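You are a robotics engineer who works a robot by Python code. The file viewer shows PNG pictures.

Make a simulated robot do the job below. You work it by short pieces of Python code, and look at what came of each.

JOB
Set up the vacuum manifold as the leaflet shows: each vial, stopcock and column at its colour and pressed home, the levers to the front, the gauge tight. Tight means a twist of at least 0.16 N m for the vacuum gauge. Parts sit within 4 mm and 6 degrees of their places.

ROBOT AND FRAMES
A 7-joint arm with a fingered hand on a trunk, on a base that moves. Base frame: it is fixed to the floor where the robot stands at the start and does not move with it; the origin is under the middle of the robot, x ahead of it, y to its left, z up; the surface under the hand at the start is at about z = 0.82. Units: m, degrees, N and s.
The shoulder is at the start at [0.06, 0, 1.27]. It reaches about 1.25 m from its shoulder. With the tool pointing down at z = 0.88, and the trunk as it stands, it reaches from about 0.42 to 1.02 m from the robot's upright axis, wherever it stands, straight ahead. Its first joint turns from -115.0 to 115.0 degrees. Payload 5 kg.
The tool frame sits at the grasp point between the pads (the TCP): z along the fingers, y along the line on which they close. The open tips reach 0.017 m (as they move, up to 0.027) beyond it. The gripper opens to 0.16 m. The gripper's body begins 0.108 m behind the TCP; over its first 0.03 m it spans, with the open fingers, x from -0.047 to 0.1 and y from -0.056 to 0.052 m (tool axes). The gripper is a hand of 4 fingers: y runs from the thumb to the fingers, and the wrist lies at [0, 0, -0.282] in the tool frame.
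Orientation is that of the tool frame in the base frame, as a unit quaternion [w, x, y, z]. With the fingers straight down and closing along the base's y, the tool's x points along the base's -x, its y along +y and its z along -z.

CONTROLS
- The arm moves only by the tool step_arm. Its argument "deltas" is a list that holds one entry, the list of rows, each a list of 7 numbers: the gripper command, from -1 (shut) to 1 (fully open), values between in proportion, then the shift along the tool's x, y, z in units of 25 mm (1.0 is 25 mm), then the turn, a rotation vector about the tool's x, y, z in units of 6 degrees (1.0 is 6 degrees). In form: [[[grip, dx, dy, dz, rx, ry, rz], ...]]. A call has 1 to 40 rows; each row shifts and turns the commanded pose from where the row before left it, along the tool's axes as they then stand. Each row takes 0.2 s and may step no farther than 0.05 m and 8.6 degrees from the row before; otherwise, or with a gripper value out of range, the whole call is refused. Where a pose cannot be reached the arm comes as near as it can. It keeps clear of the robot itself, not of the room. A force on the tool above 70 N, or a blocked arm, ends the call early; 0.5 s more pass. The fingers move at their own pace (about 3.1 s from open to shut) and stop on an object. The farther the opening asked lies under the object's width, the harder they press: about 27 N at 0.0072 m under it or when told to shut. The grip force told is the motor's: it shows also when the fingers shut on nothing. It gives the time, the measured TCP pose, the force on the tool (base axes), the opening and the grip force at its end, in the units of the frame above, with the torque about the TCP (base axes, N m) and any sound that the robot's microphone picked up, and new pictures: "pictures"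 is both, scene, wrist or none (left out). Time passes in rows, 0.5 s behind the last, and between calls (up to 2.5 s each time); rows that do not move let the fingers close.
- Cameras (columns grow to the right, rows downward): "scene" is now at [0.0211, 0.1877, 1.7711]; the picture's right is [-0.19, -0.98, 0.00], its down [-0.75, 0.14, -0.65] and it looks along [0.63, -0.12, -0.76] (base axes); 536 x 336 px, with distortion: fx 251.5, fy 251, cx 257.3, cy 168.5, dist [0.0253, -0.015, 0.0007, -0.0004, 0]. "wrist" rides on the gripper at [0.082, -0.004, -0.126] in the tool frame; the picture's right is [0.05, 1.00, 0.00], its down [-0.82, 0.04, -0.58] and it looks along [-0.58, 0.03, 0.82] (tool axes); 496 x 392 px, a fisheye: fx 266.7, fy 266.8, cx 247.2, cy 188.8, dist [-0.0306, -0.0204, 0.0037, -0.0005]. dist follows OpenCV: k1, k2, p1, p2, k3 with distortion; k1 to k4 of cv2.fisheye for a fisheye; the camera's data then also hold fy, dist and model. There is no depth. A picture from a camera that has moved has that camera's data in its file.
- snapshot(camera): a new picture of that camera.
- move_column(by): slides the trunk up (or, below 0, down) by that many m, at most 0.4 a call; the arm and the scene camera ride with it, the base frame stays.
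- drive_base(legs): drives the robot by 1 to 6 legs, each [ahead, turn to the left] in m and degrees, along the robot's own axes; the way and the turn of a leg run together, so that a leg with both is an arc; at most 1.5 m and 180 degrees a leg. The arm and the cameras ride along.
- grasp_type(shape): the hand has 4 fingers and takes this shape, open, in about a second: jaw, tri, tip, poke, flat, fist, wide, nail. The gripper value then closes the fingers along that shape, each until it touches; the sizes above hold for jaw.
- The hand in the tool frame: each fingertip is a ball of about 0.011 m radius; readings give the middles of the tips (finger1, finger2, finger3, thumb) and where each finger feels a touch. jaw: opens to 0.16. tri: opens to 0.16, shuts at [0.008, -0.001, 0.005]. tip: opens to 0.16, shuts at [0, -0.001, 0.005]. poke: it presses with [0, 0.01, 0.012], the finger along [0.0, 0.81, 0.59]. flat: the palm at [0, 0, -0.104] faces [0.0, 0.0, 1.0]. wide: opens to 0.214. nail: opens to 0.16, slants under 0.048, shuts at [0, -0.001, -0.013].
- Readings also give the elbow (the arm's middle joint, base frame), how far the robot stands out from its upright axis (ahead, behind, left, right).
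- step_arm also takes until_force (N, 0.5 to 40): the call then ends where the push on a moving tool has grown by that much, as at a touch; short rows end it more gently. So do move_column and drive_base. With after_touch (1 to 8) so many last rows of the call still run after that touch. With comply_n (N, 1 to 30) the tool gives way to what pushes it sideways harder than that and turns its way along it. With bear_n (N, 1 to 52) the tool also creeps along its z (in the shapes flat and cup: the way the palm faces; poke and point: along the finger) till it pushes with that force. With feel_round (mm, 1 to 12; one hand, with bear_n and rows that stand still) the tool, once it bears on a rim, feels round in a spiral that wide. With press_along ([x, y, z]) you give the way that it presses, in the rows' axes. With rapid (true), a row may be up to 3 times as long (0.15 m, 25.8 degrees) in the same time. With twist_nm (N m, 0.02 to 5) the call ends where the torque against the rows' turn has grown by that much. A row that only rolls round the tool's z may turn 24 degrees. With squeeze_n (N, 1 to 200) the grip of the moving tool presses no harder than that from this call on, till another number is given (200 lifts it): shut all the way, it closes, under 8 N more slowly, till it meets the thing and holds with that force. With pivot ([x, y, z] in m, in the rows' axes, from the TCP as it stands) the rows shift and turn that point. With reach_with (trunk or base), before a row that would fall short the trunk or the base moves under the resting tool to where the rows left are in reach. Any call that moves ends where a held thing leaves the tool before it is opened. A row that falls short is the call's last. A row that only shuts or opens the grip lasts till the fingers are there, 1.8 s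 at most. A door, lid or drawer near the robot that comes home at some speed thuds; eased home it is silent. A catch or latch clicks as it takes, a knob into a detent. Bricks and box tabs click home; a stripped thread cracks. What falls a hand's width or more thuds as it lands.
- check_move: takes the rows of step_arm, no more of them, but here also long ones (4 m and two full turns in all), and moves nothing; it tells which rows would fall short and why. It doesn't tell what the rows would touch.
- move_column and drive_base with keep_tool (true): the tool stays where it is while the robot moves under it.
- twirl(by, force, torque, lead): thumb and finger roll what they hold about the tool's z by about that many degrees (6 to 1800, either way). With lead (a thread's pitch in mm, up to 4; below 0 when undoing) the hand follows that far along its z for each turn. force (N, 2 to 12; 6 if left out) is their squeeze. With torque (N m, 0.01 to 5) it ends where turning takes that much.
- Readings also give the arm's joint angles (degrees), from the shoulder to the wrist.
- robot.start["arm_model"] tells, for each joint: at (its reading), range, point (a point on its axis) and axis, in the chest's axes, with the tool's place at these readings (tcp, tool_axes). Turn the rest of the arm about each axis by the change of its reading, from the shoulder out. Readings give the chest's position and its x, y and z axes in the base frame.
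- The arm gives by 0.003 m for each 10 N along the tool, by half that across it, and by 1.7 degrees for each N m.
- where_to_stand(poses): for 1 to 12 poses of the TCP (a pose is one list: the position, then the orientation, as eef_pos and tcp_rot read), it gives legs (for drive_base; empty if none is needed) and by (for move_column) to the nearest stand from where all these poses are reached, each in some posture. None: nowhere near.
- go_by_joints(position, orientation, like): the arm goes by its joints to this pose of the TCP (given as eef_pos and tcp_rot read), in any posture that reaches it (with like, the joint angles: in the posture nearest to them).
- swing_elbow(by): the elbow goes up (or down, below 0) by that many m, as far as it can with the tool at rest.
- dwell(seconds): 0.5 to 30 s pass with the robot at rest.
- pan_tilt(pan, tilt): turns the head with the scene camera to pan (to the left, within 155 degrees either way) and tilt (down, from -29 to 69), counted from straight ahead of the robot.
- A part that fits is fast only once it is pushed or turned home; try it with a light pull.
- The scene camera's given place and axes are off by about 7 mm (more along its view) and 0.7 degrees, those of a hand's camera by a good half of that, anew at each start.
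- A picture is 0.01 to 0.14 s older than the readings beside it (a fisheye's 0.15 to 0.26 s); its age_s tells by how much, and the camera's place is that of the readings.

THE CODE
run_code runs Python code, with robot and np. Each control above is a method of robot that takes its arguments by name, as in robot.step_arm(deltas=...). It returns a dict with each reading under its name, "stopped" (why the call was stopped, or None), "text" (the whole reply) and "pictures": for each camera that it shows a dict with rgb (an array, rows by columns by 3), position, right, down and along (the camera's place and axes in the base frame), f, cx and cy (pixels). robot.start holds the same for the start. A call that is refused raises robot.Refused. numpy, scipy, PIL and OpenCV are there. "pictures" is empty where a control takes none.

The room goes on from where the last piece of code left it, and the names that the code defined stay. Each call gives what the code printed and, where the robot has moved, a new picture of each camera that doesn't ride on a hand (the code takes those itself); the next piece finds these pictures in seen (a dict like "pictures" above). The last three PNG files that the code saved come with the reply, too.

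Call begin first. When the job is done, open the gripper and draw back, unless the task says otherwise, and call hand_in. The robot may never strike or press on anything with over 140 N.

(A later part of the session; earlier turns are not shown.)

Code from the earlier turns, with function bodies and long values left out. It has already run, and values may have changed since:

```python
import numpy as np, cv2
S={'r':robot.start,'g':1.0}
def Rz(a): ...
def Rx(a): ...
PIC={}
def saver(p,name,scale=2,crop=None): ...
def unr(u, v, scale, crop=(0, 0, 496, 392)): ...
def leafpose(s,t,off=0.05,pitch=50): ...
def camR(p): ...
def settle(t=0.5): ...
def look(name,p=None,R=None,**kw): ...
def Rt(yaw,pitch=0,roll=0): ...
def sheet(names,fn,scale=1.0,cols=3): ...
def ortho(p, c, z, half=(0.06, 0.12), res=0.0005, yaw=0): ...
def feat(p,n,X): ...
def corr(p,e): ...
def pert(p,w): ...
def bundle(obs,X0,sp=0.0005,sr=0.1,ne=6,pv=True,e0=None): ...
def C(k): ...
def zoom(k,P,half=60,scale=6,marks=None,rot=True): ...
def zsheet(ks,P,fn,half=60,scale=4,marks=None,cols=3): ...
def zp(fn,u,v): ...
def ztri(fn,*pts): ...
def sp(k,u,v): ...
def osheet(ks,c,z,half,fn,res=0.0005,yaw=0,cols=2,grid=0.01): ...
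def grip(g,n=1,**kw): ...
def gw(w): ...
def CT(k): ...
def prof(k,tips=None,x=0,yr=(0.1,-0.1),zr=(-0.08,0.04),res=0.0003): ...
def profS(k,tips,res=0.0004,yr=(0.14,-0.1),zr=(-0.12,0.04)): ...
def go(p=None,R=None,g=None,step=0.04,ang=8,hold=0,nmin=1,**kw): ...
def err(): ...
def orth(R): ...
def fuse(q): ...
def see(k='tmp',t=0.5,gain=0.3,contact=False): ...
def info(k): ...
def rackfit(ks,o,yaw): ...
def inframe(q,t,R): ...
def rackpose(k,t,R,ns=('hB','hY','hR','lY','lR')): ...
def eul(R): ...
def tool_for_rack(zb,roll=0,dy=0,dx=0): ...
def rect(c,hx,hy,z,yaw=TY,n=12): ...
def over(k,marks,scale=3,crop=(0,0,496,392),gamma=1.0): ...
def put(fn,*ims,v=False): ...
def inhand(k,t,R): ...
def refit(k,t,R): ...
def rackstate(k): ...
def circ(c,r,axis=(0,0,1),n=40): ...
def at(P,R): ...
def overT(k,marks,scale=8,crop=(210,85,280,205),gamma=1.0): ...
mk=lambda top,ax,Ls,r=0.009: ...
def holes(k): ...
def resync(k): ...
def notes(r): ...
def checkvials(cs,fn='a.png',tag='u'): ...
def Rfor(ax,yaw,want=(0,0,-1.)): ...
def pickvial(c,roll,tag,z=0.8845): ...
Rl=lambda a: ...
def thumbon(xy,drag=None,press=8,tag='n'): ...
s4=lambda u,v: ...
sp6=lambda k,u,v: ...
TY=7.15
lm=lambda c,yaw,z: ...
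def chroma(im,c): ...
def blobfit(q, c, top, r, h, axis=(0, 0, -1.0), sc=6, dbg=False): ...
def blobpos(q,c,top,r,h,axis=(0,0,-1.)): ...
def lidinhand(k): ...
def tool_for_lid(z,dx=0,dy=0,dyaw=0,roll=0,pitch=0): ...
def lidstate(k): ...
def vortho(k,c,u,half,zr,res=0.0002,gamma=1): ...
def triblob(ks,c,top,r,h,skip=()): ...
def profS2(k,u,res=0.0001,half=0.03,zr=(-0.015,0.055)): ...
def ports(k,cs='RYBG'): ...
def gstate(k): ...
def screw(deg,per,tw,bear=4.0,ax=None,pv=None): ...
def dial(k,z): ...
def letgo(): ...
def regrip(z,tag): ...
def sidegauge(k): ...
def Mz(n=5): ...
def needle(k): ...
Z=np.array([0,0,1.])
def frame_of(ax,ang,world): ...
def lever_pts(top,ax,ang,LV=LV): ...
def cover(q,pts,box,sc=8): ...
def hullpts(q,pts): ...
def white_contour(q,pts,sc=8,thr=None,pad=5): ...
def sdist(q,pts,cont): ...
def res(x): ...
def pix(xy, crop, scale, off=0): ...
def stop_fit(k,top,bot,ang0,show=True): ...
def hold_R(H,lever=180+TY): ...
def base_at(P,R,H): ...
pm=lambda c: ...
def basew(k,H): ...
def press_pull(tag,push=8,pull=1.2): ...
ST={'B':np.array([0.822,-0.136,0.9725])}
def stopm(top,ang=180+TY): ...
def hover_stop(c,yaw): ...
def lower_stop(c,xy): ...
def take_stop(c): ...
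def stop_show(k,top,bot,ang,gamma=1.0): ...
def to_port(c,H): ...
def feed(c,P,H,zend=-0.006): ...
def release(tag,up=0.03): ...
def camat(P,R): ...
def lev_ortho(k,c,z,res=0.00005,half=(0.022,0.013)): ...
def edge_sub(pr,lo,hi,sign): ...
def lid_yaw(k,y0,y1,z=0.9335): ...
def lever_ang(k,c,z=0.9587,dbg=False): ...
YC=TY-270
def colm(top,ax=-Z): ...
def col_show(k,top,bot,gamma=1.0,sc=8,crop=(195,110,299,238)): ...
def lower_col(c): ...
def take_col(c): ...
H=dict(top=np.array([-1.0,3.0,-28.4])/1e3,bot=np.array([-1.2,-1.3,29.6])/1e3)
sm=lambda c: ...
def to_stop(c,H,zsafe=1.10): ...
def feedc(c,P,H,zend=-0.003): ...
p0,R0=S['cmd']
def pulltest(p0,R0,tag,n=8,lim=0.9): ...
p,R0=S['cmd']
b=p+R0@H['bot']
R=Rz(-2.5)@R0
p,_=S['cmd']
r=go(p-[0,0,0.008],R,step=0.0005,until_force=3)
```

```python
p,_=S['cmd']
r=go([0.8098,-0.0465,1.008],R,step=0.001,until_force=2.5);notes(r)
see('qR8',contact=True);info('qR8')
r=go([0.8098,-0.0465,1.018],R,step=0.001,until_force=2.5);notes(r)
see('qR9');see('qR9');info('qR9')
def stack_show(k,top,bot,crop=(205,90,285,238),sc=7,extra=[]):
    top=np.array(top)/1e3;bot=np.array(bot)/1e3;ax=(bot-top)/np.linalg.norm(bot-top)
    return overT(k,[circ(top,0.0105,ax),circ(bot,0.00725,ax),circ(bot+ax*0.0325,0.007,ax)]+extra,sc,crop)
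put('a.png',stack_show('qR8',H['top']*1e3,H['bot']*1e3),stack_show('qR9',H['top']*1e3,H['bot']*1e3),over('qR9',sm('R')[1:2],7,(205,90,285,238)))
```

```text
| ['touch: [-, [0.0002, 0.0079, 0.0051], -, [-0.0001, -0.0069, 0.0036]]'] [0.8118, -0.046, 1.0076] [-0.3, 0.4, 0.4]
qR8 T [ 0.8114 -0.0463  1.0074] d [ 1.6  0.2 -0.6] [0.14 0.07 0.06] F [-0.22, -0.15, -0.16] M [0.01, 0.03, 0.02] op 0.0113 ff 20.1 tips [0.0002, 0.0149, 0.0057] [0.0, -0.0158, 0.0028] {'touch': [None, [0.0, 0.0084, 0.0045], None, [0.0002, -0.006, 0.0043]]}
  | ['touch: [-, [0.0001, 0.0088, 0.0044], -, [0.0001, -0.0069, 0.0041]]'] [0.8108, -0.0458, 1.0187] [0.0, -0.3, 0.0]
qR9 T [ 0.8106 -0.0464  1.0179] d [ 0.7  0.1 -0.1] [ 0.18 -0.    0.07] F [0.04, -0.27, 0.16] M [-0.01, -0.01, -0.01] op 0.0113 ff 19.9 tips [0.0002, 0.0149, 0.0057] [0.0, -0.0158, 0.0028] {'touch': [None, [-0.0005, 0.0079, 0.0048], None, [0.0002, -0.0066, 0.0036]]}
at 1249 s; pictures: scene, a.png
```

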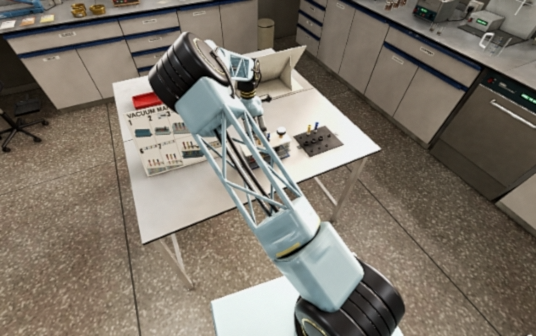

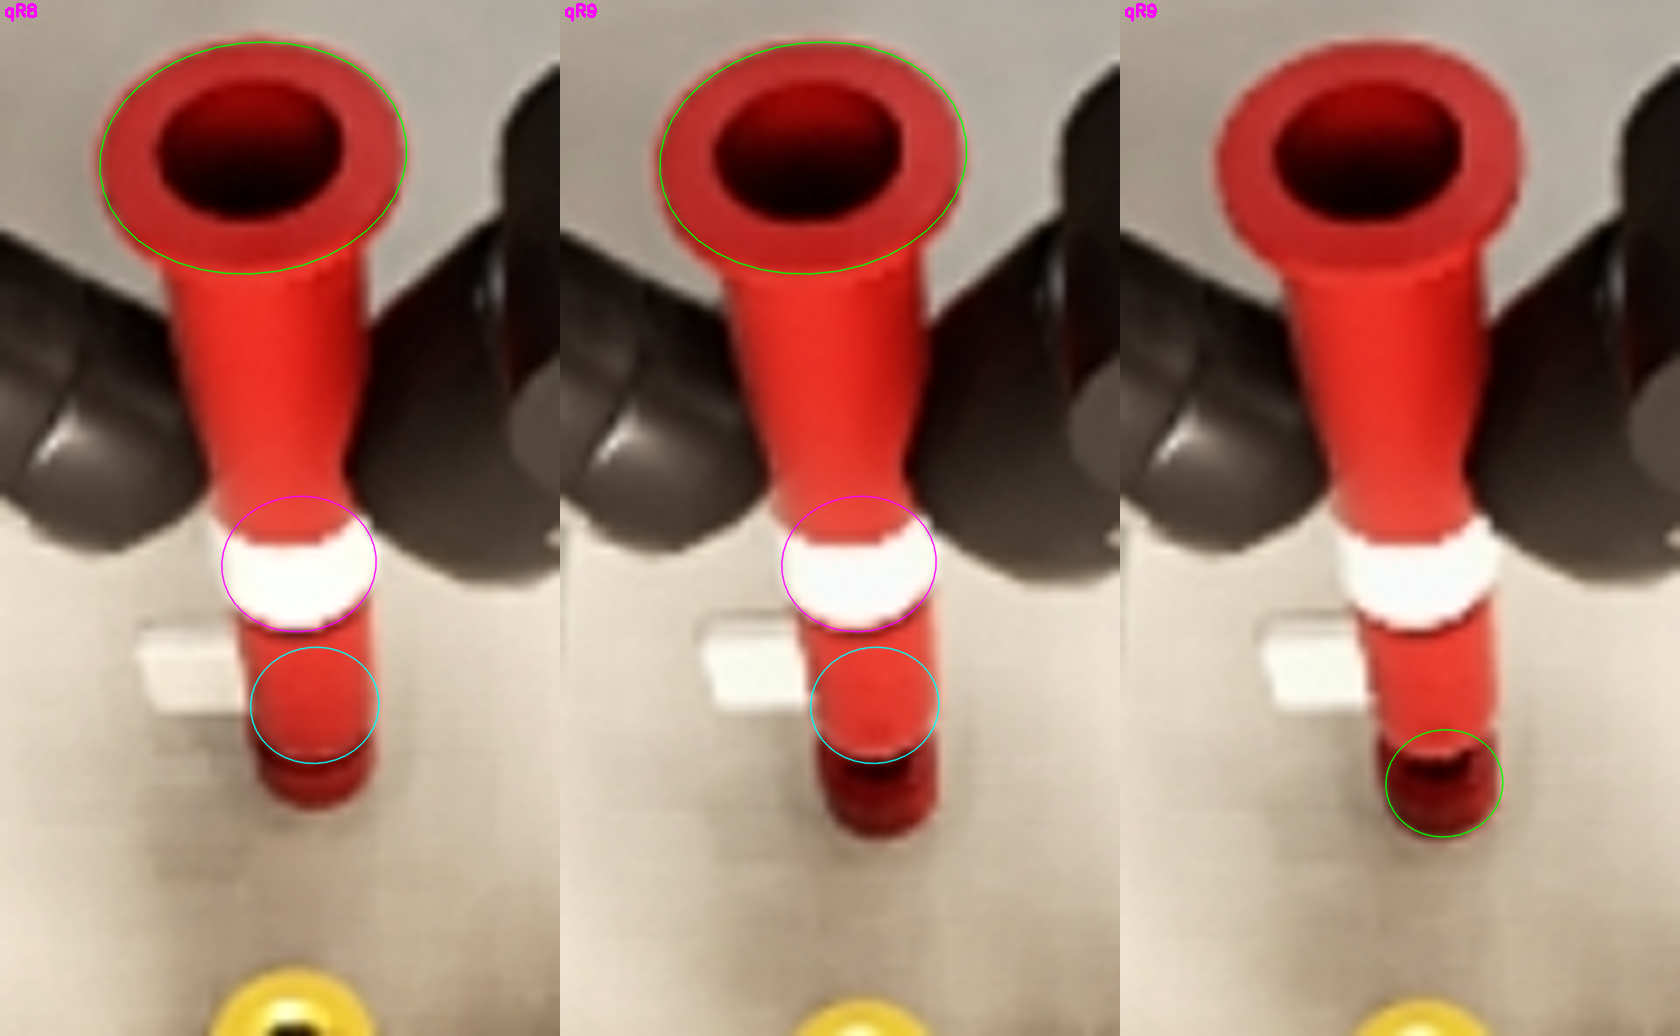

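```python
r=go([0.8098,-0.0465,0.999],R,step=0.0007,until_force=3);notes(r)
see('qR10',contact=True);info('qR10');print('base',(basew('qR10',H)-ST['R'])*1000)
put('a.png',stack_show('qR9',H['top']*1e3,H['bot']*1e3),stack_show('qR10',H['top']*1e3,H['bot']*1e3))
```

```text
STOPPED: stopped in row 22: the force on the tool changed by as much as was asked; the commanded pose now lies on the row's line, as far along as the tool got
  | ['touch: [-, [0.0004, 0.0079, 0.005], -, [0.0003, -0.0063, 0.0038]]', "stopped in row 22: the force on the tool changed by as much as was asked; the commanded pose now lies on the row's line, as far along as the tool got"] [0.81, -0.0467, 1.0044] [-0.2, -1.1, 1.1]
qR10 T [ 0.8099 -0.0462  1.0046] d [-0.1  0.5  0.2] [-0.01  0.02 -0.1 ] F [0.19, -0.29, 1.03] M [-0.02, -0.04, 0.02] op 0.0113 ff 20.2 tips [0.0002, 0.0149, 0.0057] [0.0, -0.0158, 0.0028] {'touch': [None, [-0.0001, 0.0082, 0.0055], None, [0.0005, -0.0069, 0.0042]]}
base [-0.856   0.2696  2.4769]
at 1254 s; pictures: scene, a.png
```

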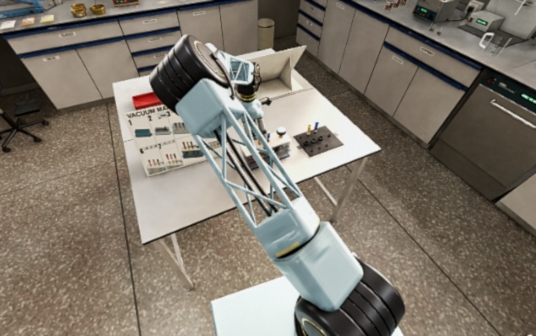

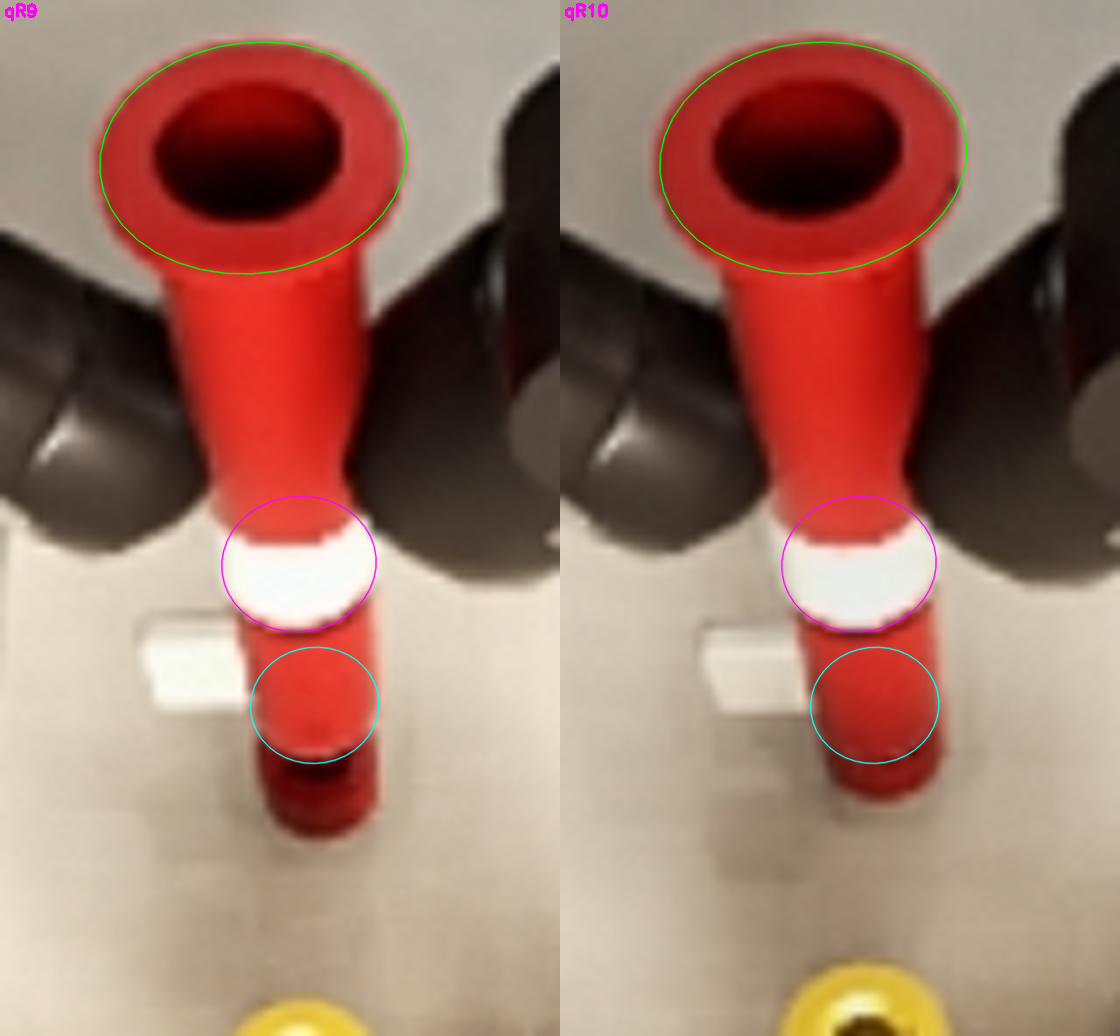

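```python
resync('qR10')
p0,R0=S['cmd']
def pushsteps(p0,R0,fmax=12,n=16,d=0.0005):
    for i in range(1,n+1):
        r=go(p0-[0,0,d*i],R0,hold=3);f=r.get('mean force',r['force']);h=[l for l in r['text'].split('\n') if 'heard' in l];print(round(d*i*1e3,1),r['eef_pos'],f,h)
        if f[2]>fmax or h: break
pushsteps(p0,R0)
see('qR11',contact=True);info('qR11');print('base',(basew('qR11',H)-ST['R'])*1000)
put('a.png',stack_show('qR10',H['top']*1e3,H['bot']*1e3),stack_show('qR11',H['top']*1e3,H['bot']*1e3))
```

```text
0.5 [0.81, -0.0467, 1.0044] [0.45, -0.05, 1.37] []
1.0 [0.8101, -0.0467, 1.0042] [0.1, -0.68, 2.89] []
1.5 [0.8101, -0.0467, 1.0042] [0.79, -0.1, 2.26] []
2.0 [0.8096, -0.0464, 1.0041] [0.57, -0.04, 4.45] []
2.5 [0.8098, -0.0465, 1.004] [0.33, -0.29, 4.51] []
3.0 [0.8098, -0.0465, 1.004] [0.31, -0.29, 4.88] []
3.5 [0.8101, -0.0466, 1.0039] [0.05, -0.24, 7.14] []
4.0 [0.8101, -0.0466, 1.0039] [0.22, -0.41, 7.1] []
4.5 [0.8097, -0.0456, 1.0031] [0.48, -0.54, 8.93] []
5.0 [0.81, -0.0458, 1.0031] [0.07, -0.4, 9.04] []
5.5 [0.81, -0.0458, 1.0031] [0.1, -0.3, 9.2] []
6.0 [0.81, -0.0458, 1.0029] [0.25, -0.32, 11.23] []
6.5 [0.81, -0.0459, 1.0029] [-0.24, -0.86, 11.24] []
7.0 [0.8097, -0.0458, 1.0028] [0.77, -0.53, 13.52] []
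qR11 T [ 0.8095 -0.0458  1.0027] d [-0.4  0.4  5.1] [-0.1  -0.3   0.02] F [0.41, -0.31, 13.11] M [0.03, -0.03, 0.02] op 0.0117 ff 19.9 tips [-0.0003, 0.0145, 0.0054] [0.0, -0.0158, 0.0028] {'touch': [None, [0.0, 0.0081, 0.0057], None, [0.0005, -0.0071, 0.0042]]}
base [-1.1388  0.6047  0.548 ]
at 1267 s; pictures: scene, a.png
```

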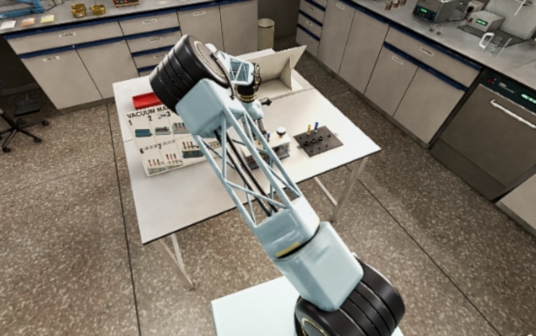

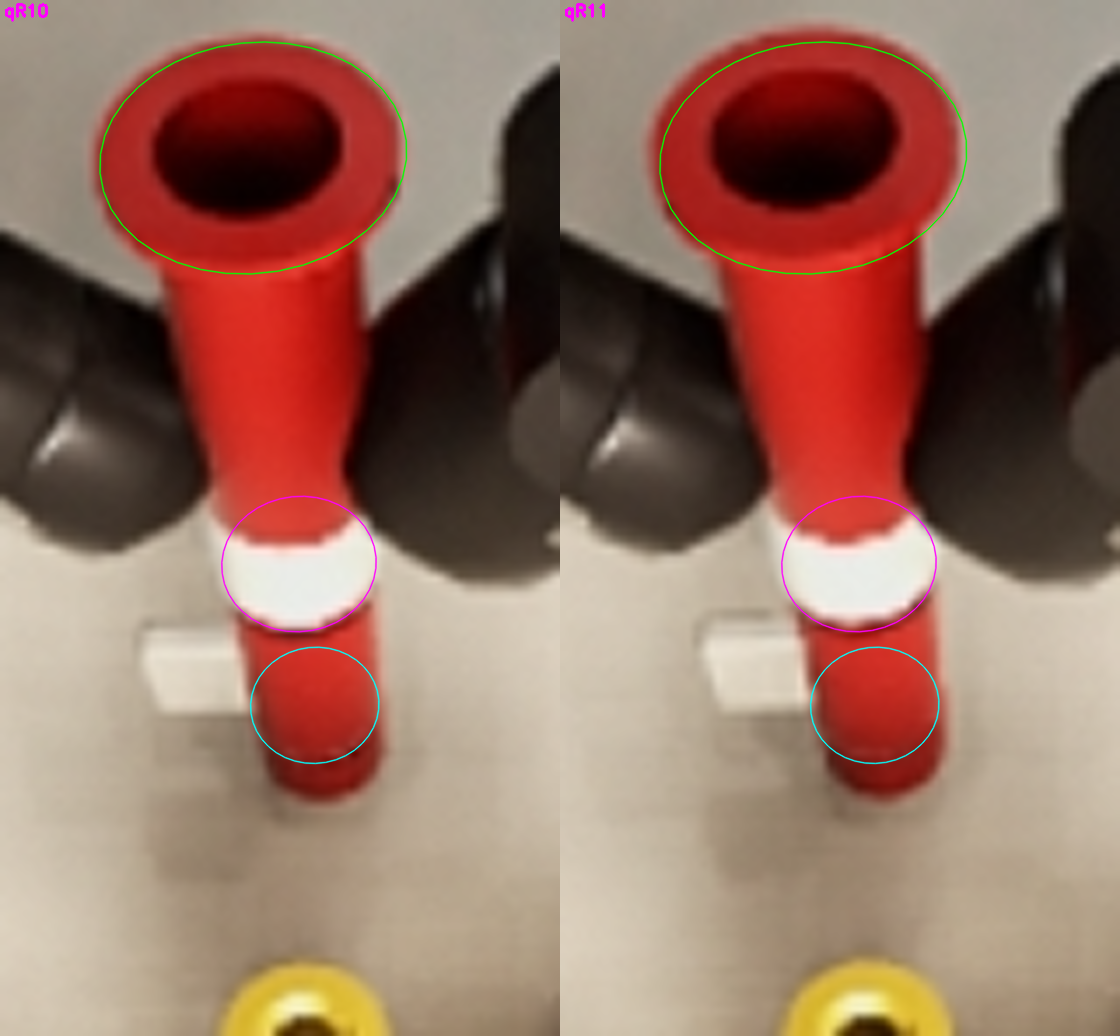

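```python
pulltest(p0,R0,'qR12',n=6)
put('a.png',stack_show('qR11',H['top']*1e3,H['bot']*1e3),stack_show('qR12',H['top']*1e3,H['bot']*1e3))
```

```text
0 [0.8103, -0.0467, 1.004] [0.26, -0.4, 0.99]
  up 0.5 [0.8103, -0.0467, 1.004] [0.08, -0.3, 1.17] []
  up 1.0 [0.8084, -0.0474, 1.0036] [0.69, -0.12, -0.01] []
  up 1.5 [0.8095, -0.0462, 1.0044] [0.76, 0.08, -0.26] []
  up 2.0 [0.8095, -0.0462, 1.0044] [0.57, -0.01, -0.05] []
  up 2.5 [0.8095, -0.0462, 1.0044] [0.35, -0.26, 0.04] []
  up 3.0 [0.8092, -0.0458, 1.0061] [0.42, 0.07, -0.29] []
qR12 T [ 0.8093 -0.0462  1.0055] d [-0.6 -0.  -2. ] [ 0.03 -0.11 -0.03] F [0.09, -0.19, -0.28] M [-0.04, -0.02, 0.0] op 0.0112 ff 20.4 tips [0.0, 0.0158, 0.0063] [-0.0002, -0.0177, 0.0032] {'touch': [None, [0.0002, 0.0074, 0.0045], None, [0.0006, -0.0071, 0.0041]]}
at 1279 s; pictures: scene, a.png
```

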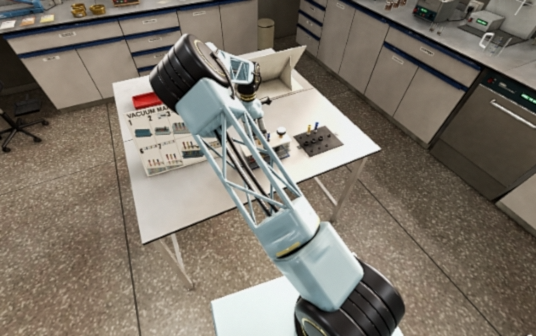

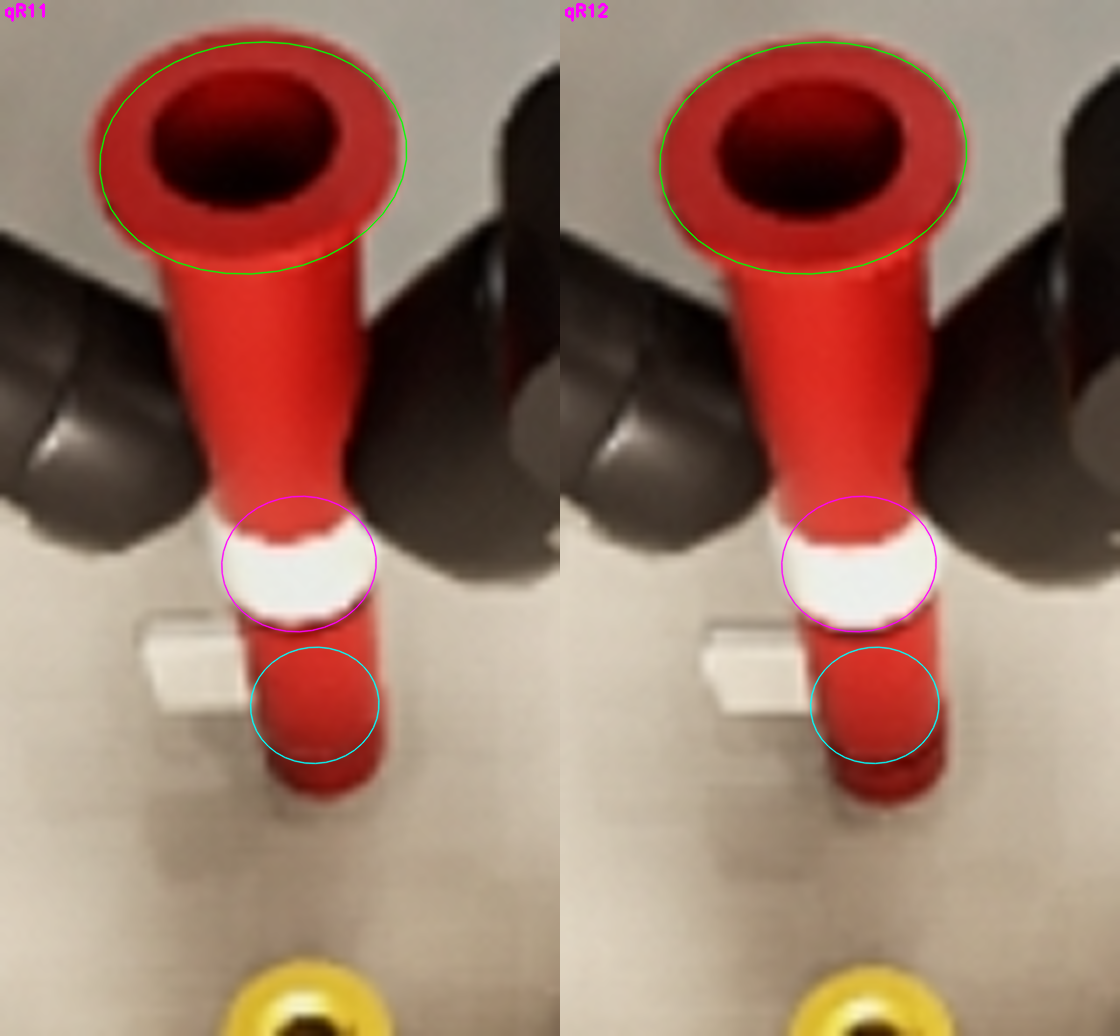

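```python
r=go([0.8098,-0.0463,1.001],R0,step=0.0005,until_force=1.5);notes(r)
r=grip(gw(0.032),5);notes(r)
see('qR13',contact=True);info('qR13');resync('qR13')
p,_=S['cmd']
r=go(p+[0,0,0.06],step=0.005,until_force=2);notes(r)
assert not r['stopped']
see('qR14')
go([0.76,-0.12,1.11],Rt(YC),step=0.03)
go([0.76,-0.12,1.11],Rt(YC+100),ang=8);go([0.76,-0.12,1.11],Rt(YC+200),ang=8)
R=Rt(TY+27)
go([0.76,-0.10,1.11],R,ang=8)
go([0.8105,-0.0463,1.07],R,step=0.02,hold=1)
see('qR15');see('qR15');print(S['r']['joint angles'])
stk=lambda c:[circ(ST[c]+Z*0.0605,0.0105,Z),circ(ST[c]+Z*0.0025,0.00725,Z),circ(ST[c]-Z*0.039,0.007,Z)]
put('a.png',stack_show('qR13',H['top']*1e3,H['bot']*1e3),over('qR14',stk('R'),7,(205,40,285,188)),over('qR15',stk('R'),7,(205,40,285,188)))
```

```text
STOPPED: stopped in row 8: the force on the tool changed by as much as was asked; the commanded pose now lies on the row's line, as far along as the tool got
  | ['touch: [-, [0.0, 0.0066, 0.0051], -, [-0.0006, -0.0065, 0.0043]]', "stopped in row 8: the force on the tool changed by as much as was asked; the commanded pose now lies on the row's line, as far along as the tool got"] [0.8097, -0.0457, 1.0028] [1.0, 0.3, 2.0]
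  | [] [0.8095, -0.0457, 1.0026] [0.17, 0.03, 0.58]
qR13 T [ 0.8097 -0.0458  1.0036] d [ 0.  -0.1  0.8] [-0.02 -0.01 -0.18] F [-0.18, 0.17, 0.7] M [0.0, -0.04, 0.01] op 0.033 ff 0.1 tips [0.0001, 0.0266, 0.0059] [0.0002, -0.0293, 0.0035] {}
  | [] [0.8084, -0.0458, 1.0645] [1.3, 0.7, 0.8]
[14.8, 43.3, 17.1, 87.3, -15.0, 51.7, -116.7]
at 1299 s; pictures: scene, a.png
```

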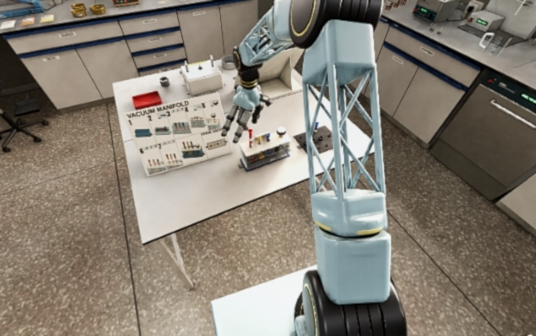

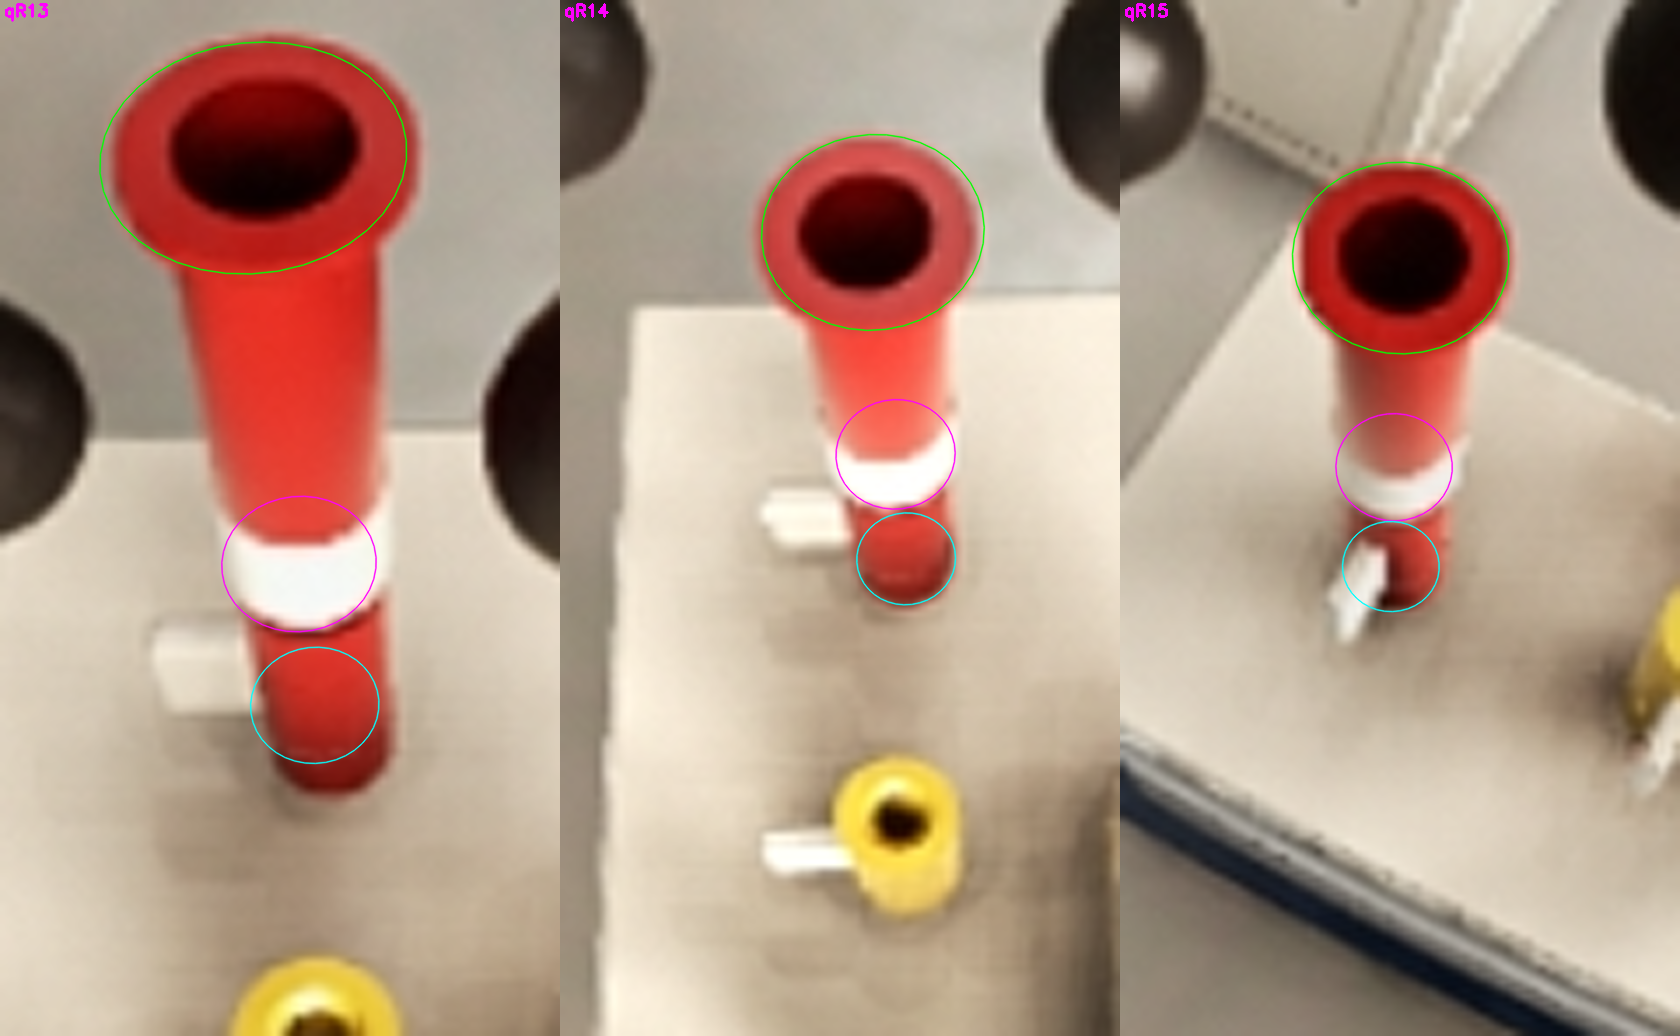

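```python
Hs=dict(top=np.array([-0.5,-0.2,-0.6])/1e3,bot=np.array([-0.9,-1.9,29.4])/1e3,ang=26.5)
R=hold_R(Hs)
P=np.array([0.8105,-0.0464,0.9425])
go(base_at(P+[0,0,0.09],R,Hs)+R@np.array([0,0.001,0]),R,step=0.01)
r=go(base_at(P+[0,0,0.03],R,Hs),R,step=0.005,until_force=2);notes(r)
assert not r['stopped']
grip(gw(0.025),2);see('qR16');see('qR16')
r=go(base_at(P,R,Hs),R,step=0.004,until_force=2);notes(r)
see('qR17');see('qR17');info('qR17')
cr=(200,100,290,198)
put('a.png',over('pR5b',[],8,cr),over('qR17',[],8,cr));put('b.png',over('qR17',[],2))
```

```text
| [] [0.8112, -0.0466, 1.0028] [0.0, -0.2, 0.6]
  | [] [0.8097, -0.0467, 0.9724] [0.5, -0.2, -0.2]
qR17 T [ 0.8098 -0.0463  0.9722] d [-0.1  0.2  0.2] [-0.01 -0.02 -0.11] F [0.19, -0.19, 0.01] M [-0.01, -0.01, -0.02] op 0.0244 ff 0.1 tips [-0.0004, 0.0226, 0.0068] [0.0, -0.025, 0.004] {}
at 1308 s; pictures: scene, a.png, b.png
```

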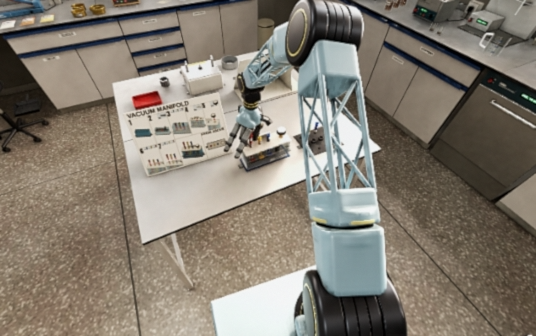

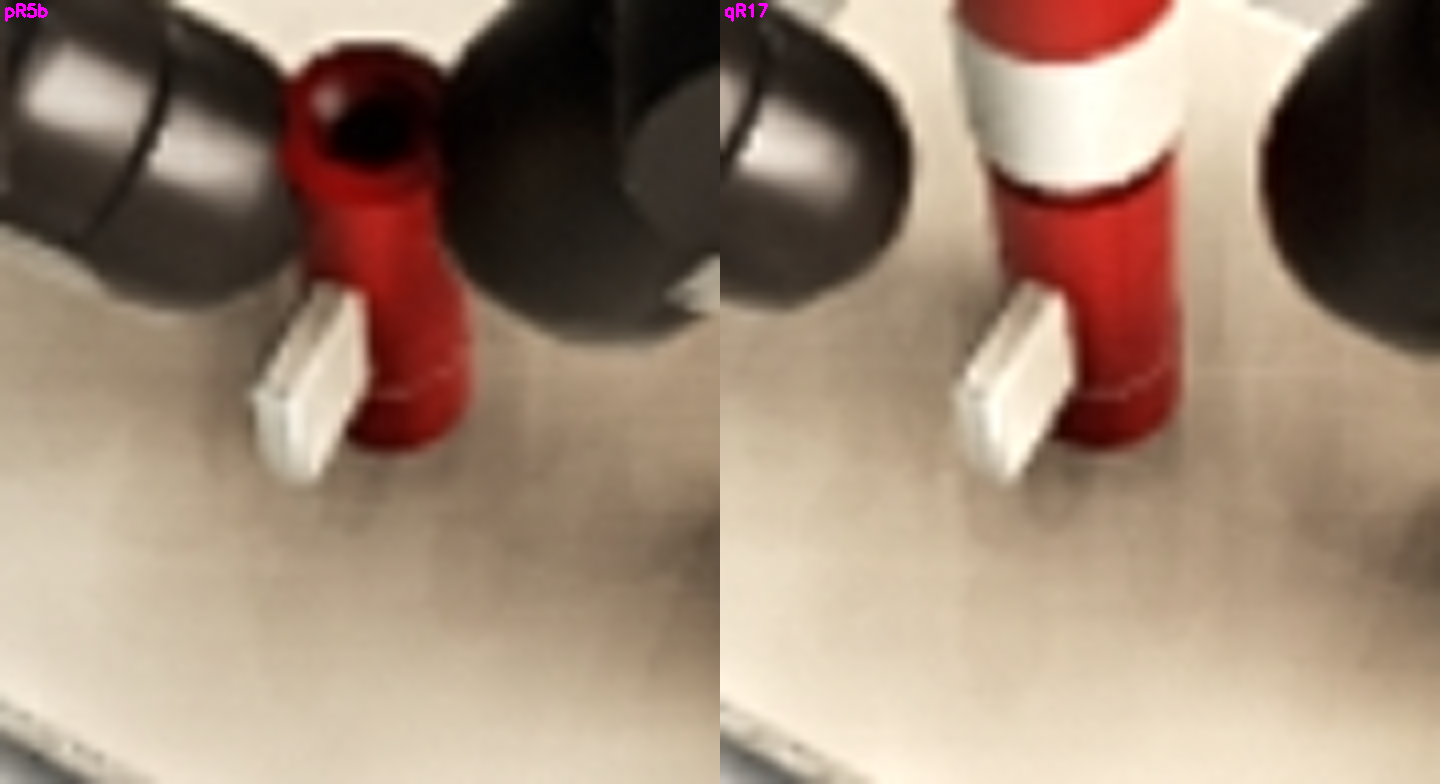

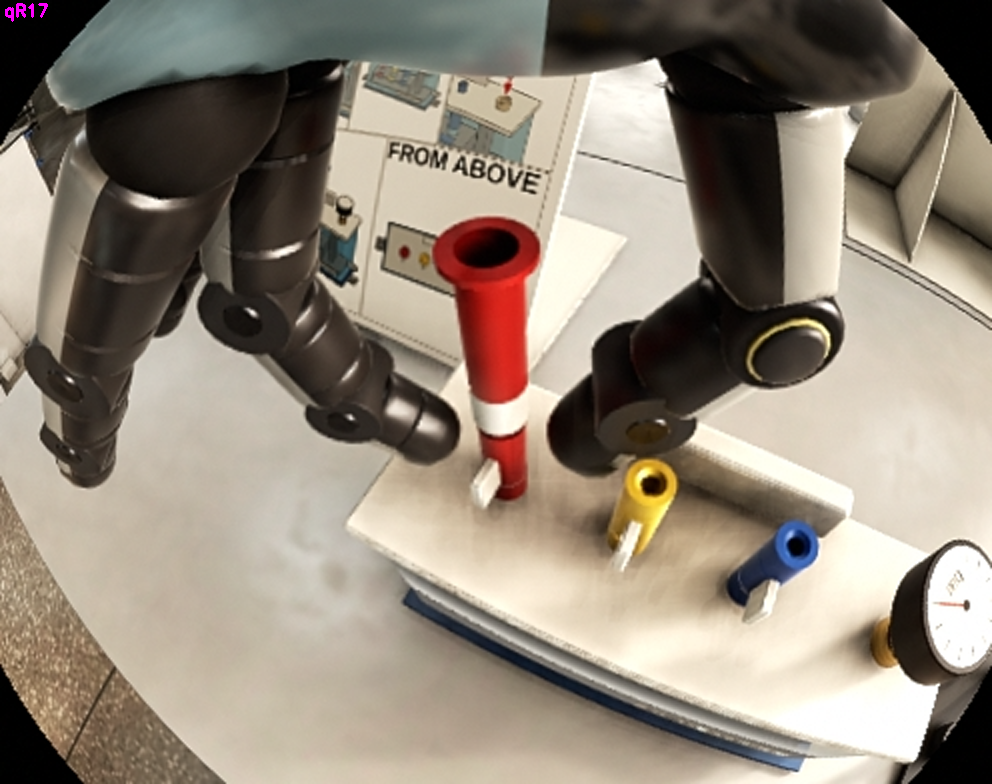

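```python
p,_=S['cmd'];go(p+R@np.array([0.0,0.0005,0.0008]),R,hold=1)
r=grip(-1,1,squeeze_n=6);notes(r)
r=grip(-1,4,squeeze_n=6);notes(r)
see('qR18',contact=True);info('qR18')
r=grip(-1,3,squeeze_n=14);notes(r)
see('qR19',contact=True);info('qR19')
put('a.png',over('qR17',[],7,cr),over('qR18',[],7,cr),over('qR19',[],7,cr))
```

```text
| ['touch: [-, [-0.0003, 0.0055, 0.0065], -, [-0.0012, -0.008, 0.0029]]'] [0.8101, -0.0468, 0.9717] [0.03, 0.31, -0.05]
  | ['touch: [-, [-0.0002, 0.0046, 0.0073], -, [0.0006, -0.0086, 0.0048]]'] [0.8101, -0.0467, 0.9716] [-0.23, 0.31, 0.09]
qR18 T [ 0.8095 -0.0465  0.9714] d [-0.  -0.6  0.1] [ 0.02 -0.06 -0.23] F [-0.14, 0.68, 0.44] M [0.02, 0.01, 0.0] op 0.0107 ff 6.3 tips [-0.0002, 0.0125, 0.0064] [0.0008, -0.0192, 0.0039] {'touch': [None, [-0.0008, 0.0048, 0.0065], None, [0.0001, -0.0084, 0.0046]]}
  | ['touch: [-, [0.0, 0.0064, 0.0065], -, [-0.0005, -0.0083, 0.0051]]'] [0.8101, -0.0466, 0.9716] [-0.48, 0.76, 0.12]
qR19 T [ 0.8095 -0.0465  0.9714] d [-0.  -0.6  0.1] [ 0.02 -0.05 -0.23] F [-0.09, 0.93, 0.33] M [0.0, 0.01, 0.0] op 0.0095 ff 13.8 tips [-0.0002, 0.0125, 0.0064] [-0.0004, -0.0166, 0.0024] {'touch': [None, [0.0006, 0.006, 0.0069], None, [0.0003, -0.0077, 0.0049]]}
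at 1314 s; pictures: scene, a.png
```

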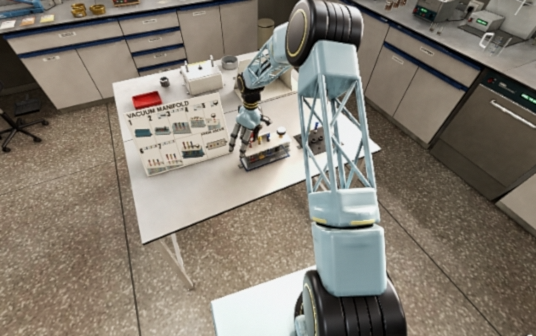

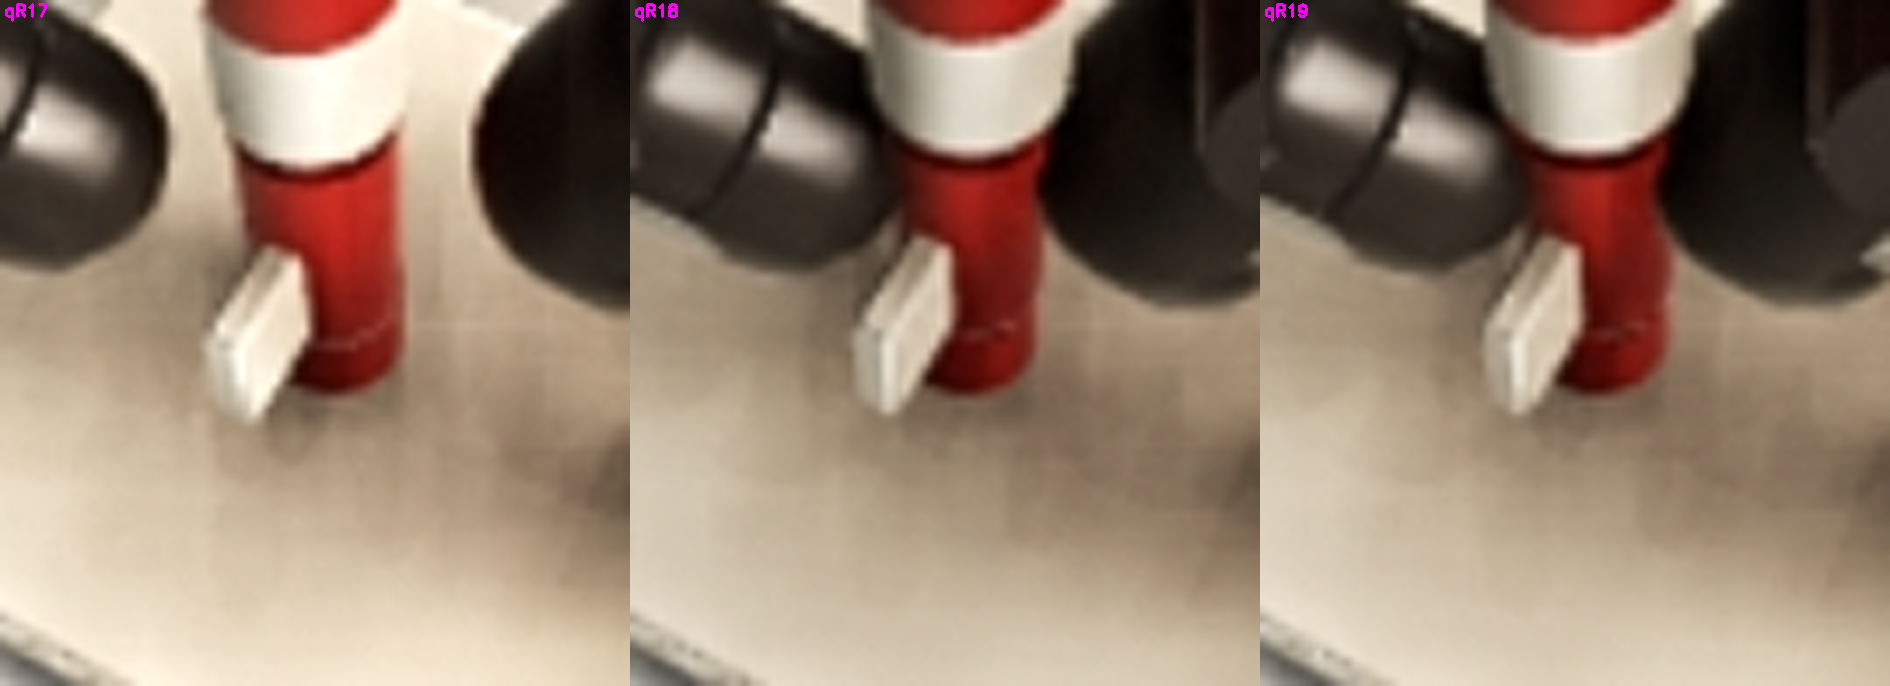

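```python
p,_=S['cmd'];R1=Rz(-2)@R
r=go(p+R@np.array([0,0.0007,0]),R1,ang=1,hold=3);notes(r);R=R1
see('qR20',contact=True);info('qR20')
p0,R0=S['cmd']
pushsteps(p0,R0,fmax=8,n=12)
see('qR21',contact=True);info('qR21')
put('a.png',over('qR19',[],7,cr),over('qR20',[],7,cr),over('qR21',[],7,cr))
```

```text
| ['touch: [-, [-0.0006, 0.0052, 0.0073], -, [-0.0005, -0.0079, 0.0048]]'] [0.8094, -0.0466, 0.9719] [0.03, -0.03, 0.18]
qR20 T [ 0.809  -0.0457  0.972 ] d [-0.2 -0.4  0.6] [-0.02  0.01  0.12] F [0.15, -0.06, -0.17] M [-0.02, 0.01, 0.02] op 0.0094 ff 13.7 tips [-0.0002, 0.0125, 0.0064] [0.0003, -0.018, 0.0033] {'touch': [None, [-0.0003, 0.0054, 0.0074], None, [0.0002, -0.0075, 0.0049]]}
0.5 [0.8095, -0.0465, 0.9716] [0.17, 0.15, 0.03] []
1.0 [0.8097, -0.0464, 0.9714] [-0.01, -0.18, -0.34] []
1.5 [0.8091, -0.0451, 0.9696] [-0.03, 0.22, 0.16] []
2.0 [0.8094, -0.0449, 0.9694] [0.89, 1.03, 2.47] ['heard: snap']
qR21 T [ 0.8097 -0.0446  0.9699] d [0.5 0.7 0.6] [ 0.08 -0.14  0.05] F [0.75, 0.39, 2.56] M [-0.03, 0.05, -0.03] op 0.0095 ff 14.5 tips [-0.0002, 0.0125, 0.0064] [0.0011, -0.0178, 0.0034] {'touch': [None, [0.0009, 0.0062, 0.0066], None, [-0.0003, -0.0075, 0.005]]}
at 1320 s; pictures: scene, a.png
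```

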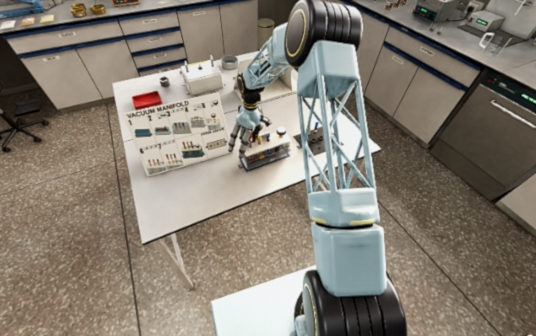

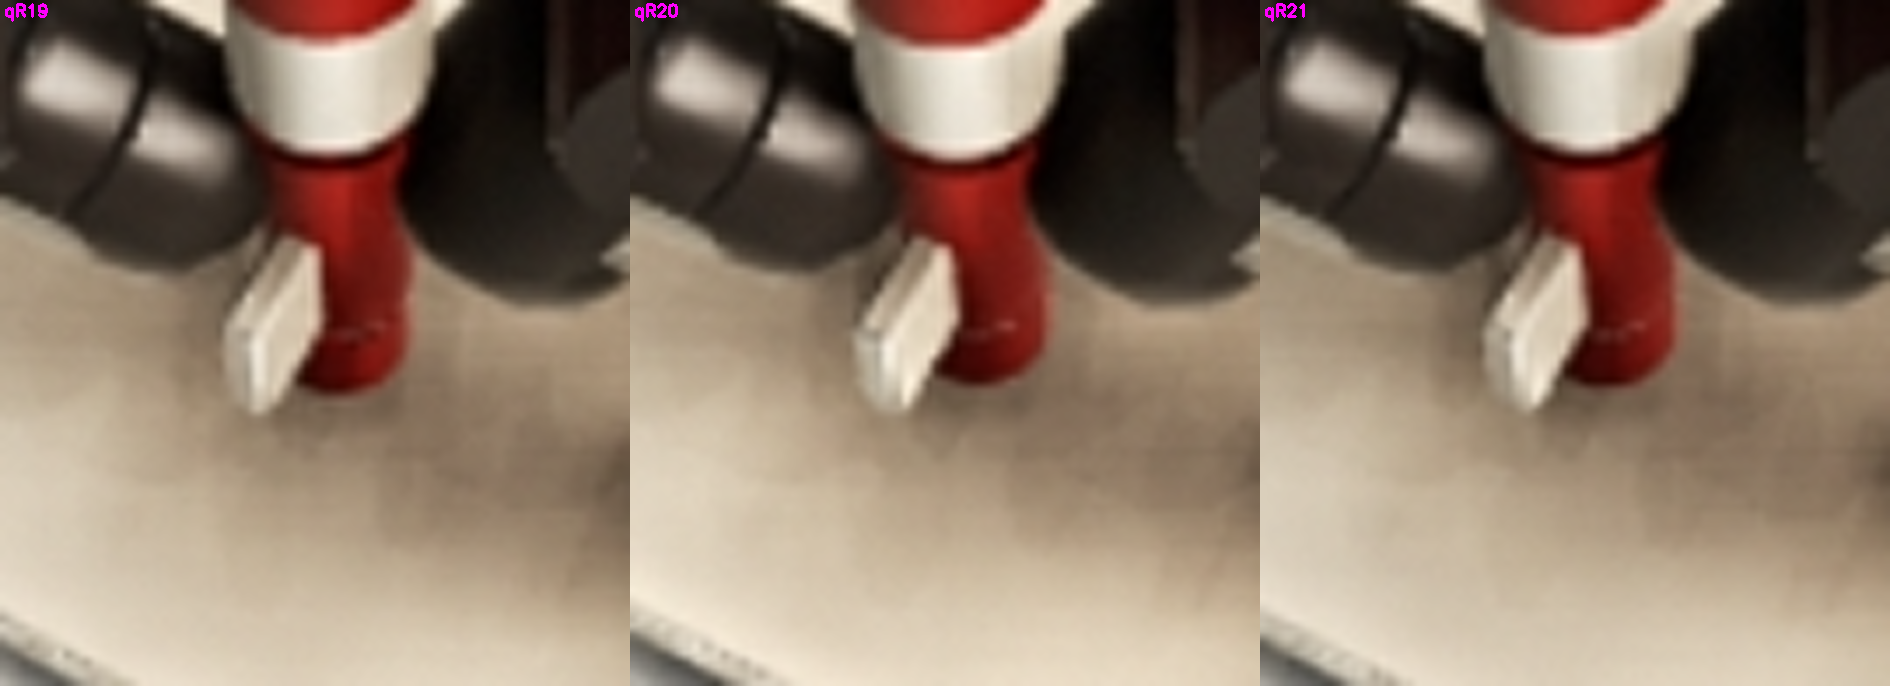

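```python
pz,_=S['cmd']
pushsteps(pz,R0,fmax=5,n=6)
pulltest(p0-[0,0,0.0012],R0,'qR22',n=5,lim=0.6)
p,_=S['cmd'];r=go(p-[0,0,0.0007],R0,hold=3);notes(r)
r=grip(gw(0.025),4);notes(r)
see('qR23',contact=True);resync('qR23')
p,_=S['cmd']
r=go(p+[0,0,0.03],step=0.005,until_force=2);notes(r)
grip(gw(0.034),2)
r=go(p+[0,0,0.10]+R@np.array([0,0.001,0]),step=0.005,until_force=2);notes(r)
for k,q in PIC.items():
    r_=q.get('r')
    if r_ and r_.get('mean force') and abs(r_['mean force'][2])>2.0: print(k,r_['time_s'],r_['shape'],r_['eef_pos'],r_['mean force'],r_.get('heard'))
```

```text
0.5 [0.8095, -0.045, 0.9694] [0.84, 0.4, 2.67] []
1.0 [0.8095, -0.045, 0.9694] [0.55, 0.31, 2.8] []
1.5 [0.8094, -0.045, 0.9692] [1.77, -0.73, 4.42] []
2.0 [0.8094, -0.045, 0.9692] [1.75, -0.41, 4.56] []
2.5 [0.8092, -0.0455, 0.9708] [1.84, -0.93, 6.41] []
  0 [0.8087, -0.0453, 0.9701] [1.59, -0.72, 1.05]
  up 0.5 [0.8087, -0.0453, 0.9701] [2.43, -0.87, 1.07] []
  up 1.0 [0.8089, -0.0453, 0.9704] [0.7, -0.28, 0.06] []
  up 1.5 [0.8089, -0.0453, 0.9704] [0.4, -0.23, -0.08] []
  up 2.0 [0.8096, -0.0459, 0.973] [0.08, -0.69, 0.08] []
  up 2.5 [0.8092, -0.0458, 0.9731] [1.4, -1.06, -0.33] []
qR22 T [ 0.8088 -0.0455  0.9732] d [-0.3 -0.2  0.5] [ 0.11 -0.05  0.21] F [1.65, -0.95, -0.01] M [0.01, -0.02, 0.0] op 0.0092 ff 14.1 tips [-0.0002, 0.0125, 0.0064] [0.0011, -0.0178, 0.0034] {'touch': [None, [0.0, 0.0049, 0.0074], None, [0.0005, -0.0082, 0.005]]}
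  | ['touch: [-, [-0.0004, 0.0052, 0.0073], -, [-0.0004, -0.0085, 0.0054]]'] [0.8094, -0.0457, 0.9725] [0.78, -0.72, 0.31]
  | [] [0.8093, -0.0458, 0.9729] [0.16, 0.0, -0.36]
  | [] [0.8096, -0.0447, 1.0026] [0.5, 0.4, -0.4]
  | [] [0.8082, -0.0453, 1.0736] [-0.4, 0.1, 0.2]
n1 336.0 poke [0.8203, -0.0902, 0.9227] [-0.34, 0.21, 2.44] None
n3 341.8 poke [0.8156, -0.0902, 0.9218] [-0.59, -0.48, 13.05] None
ny2 468.6 poke [0.8171, -0.096, 0.921] [-0.39, 0.33, 6.73] None
nb2 480.2 poke [0.821, -0.1402, 0.9222] [-0.18, -0.62, 6.34] None
nr2 492.5 poke [0.8102, -0.0505, 0.9213] [0.23, -0.73, 7.6] None
l6 567.8 jaw [0.8524, -0.1137, 0.964] [0.04, -0.3, -2.3] None
l9 576.4 jaw [0.8537, -0.113, 0.9508] [-1.48, 0.24, 6.25] None
g10 739.1 tip [0.8317, -0.2039, 0.9776] [-0.25, 0.37, 3.39] None
g12 761.6 tip [0.834, -0.2025, 0.9774] [-0.05, 0.12, 3.01] None
g20 819.2 tip [0.8317, -0.2038, 0.9774] [-0.05, -0.02, 4.12] None
g23 892.8 tip [0.8319, -0.2039, 0.9762] [0.21, -0.84, 4.02] None
g27 945.5 tip [0.8308, -0.203, 0.9756] [-0.97, -0.14, 3.32] None
g28 964.7 tip [0.8308, -0.203, 0.9757] [-0.95, 0.01, 4.6] None
g29 970.0 tip [0.8308, -0.203, 0.9757] [-1.33, -0.77, 4.84] None
pB5a 1041.5 tip [0.8209, -0.1364, 0.9701] [1.66, -0.95, 6.84] None
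pY5a 1086.5 tip [0.8169, -0.0901, 0.9709] [-1.14, 0.57, 6.75] None
pR5a 1130.4 tip [0.81, -0.0478, 0.9707] [1.29, -1.19, 7.06] None
qR4 1225.2 tip [0.8099, -0.0465, 1.0024] [0.63, 0.14, 8.92] None
qR11 1267.4 tip [0.8097, -0.0458, 1.0028] [0.41, -0.31, 13.11] None
qR21 1319.5 tip [0.8094, -0.0449, 0.9694] [0.75, 0.39, 2.56] None
at 1342 s; pictures: scene
```

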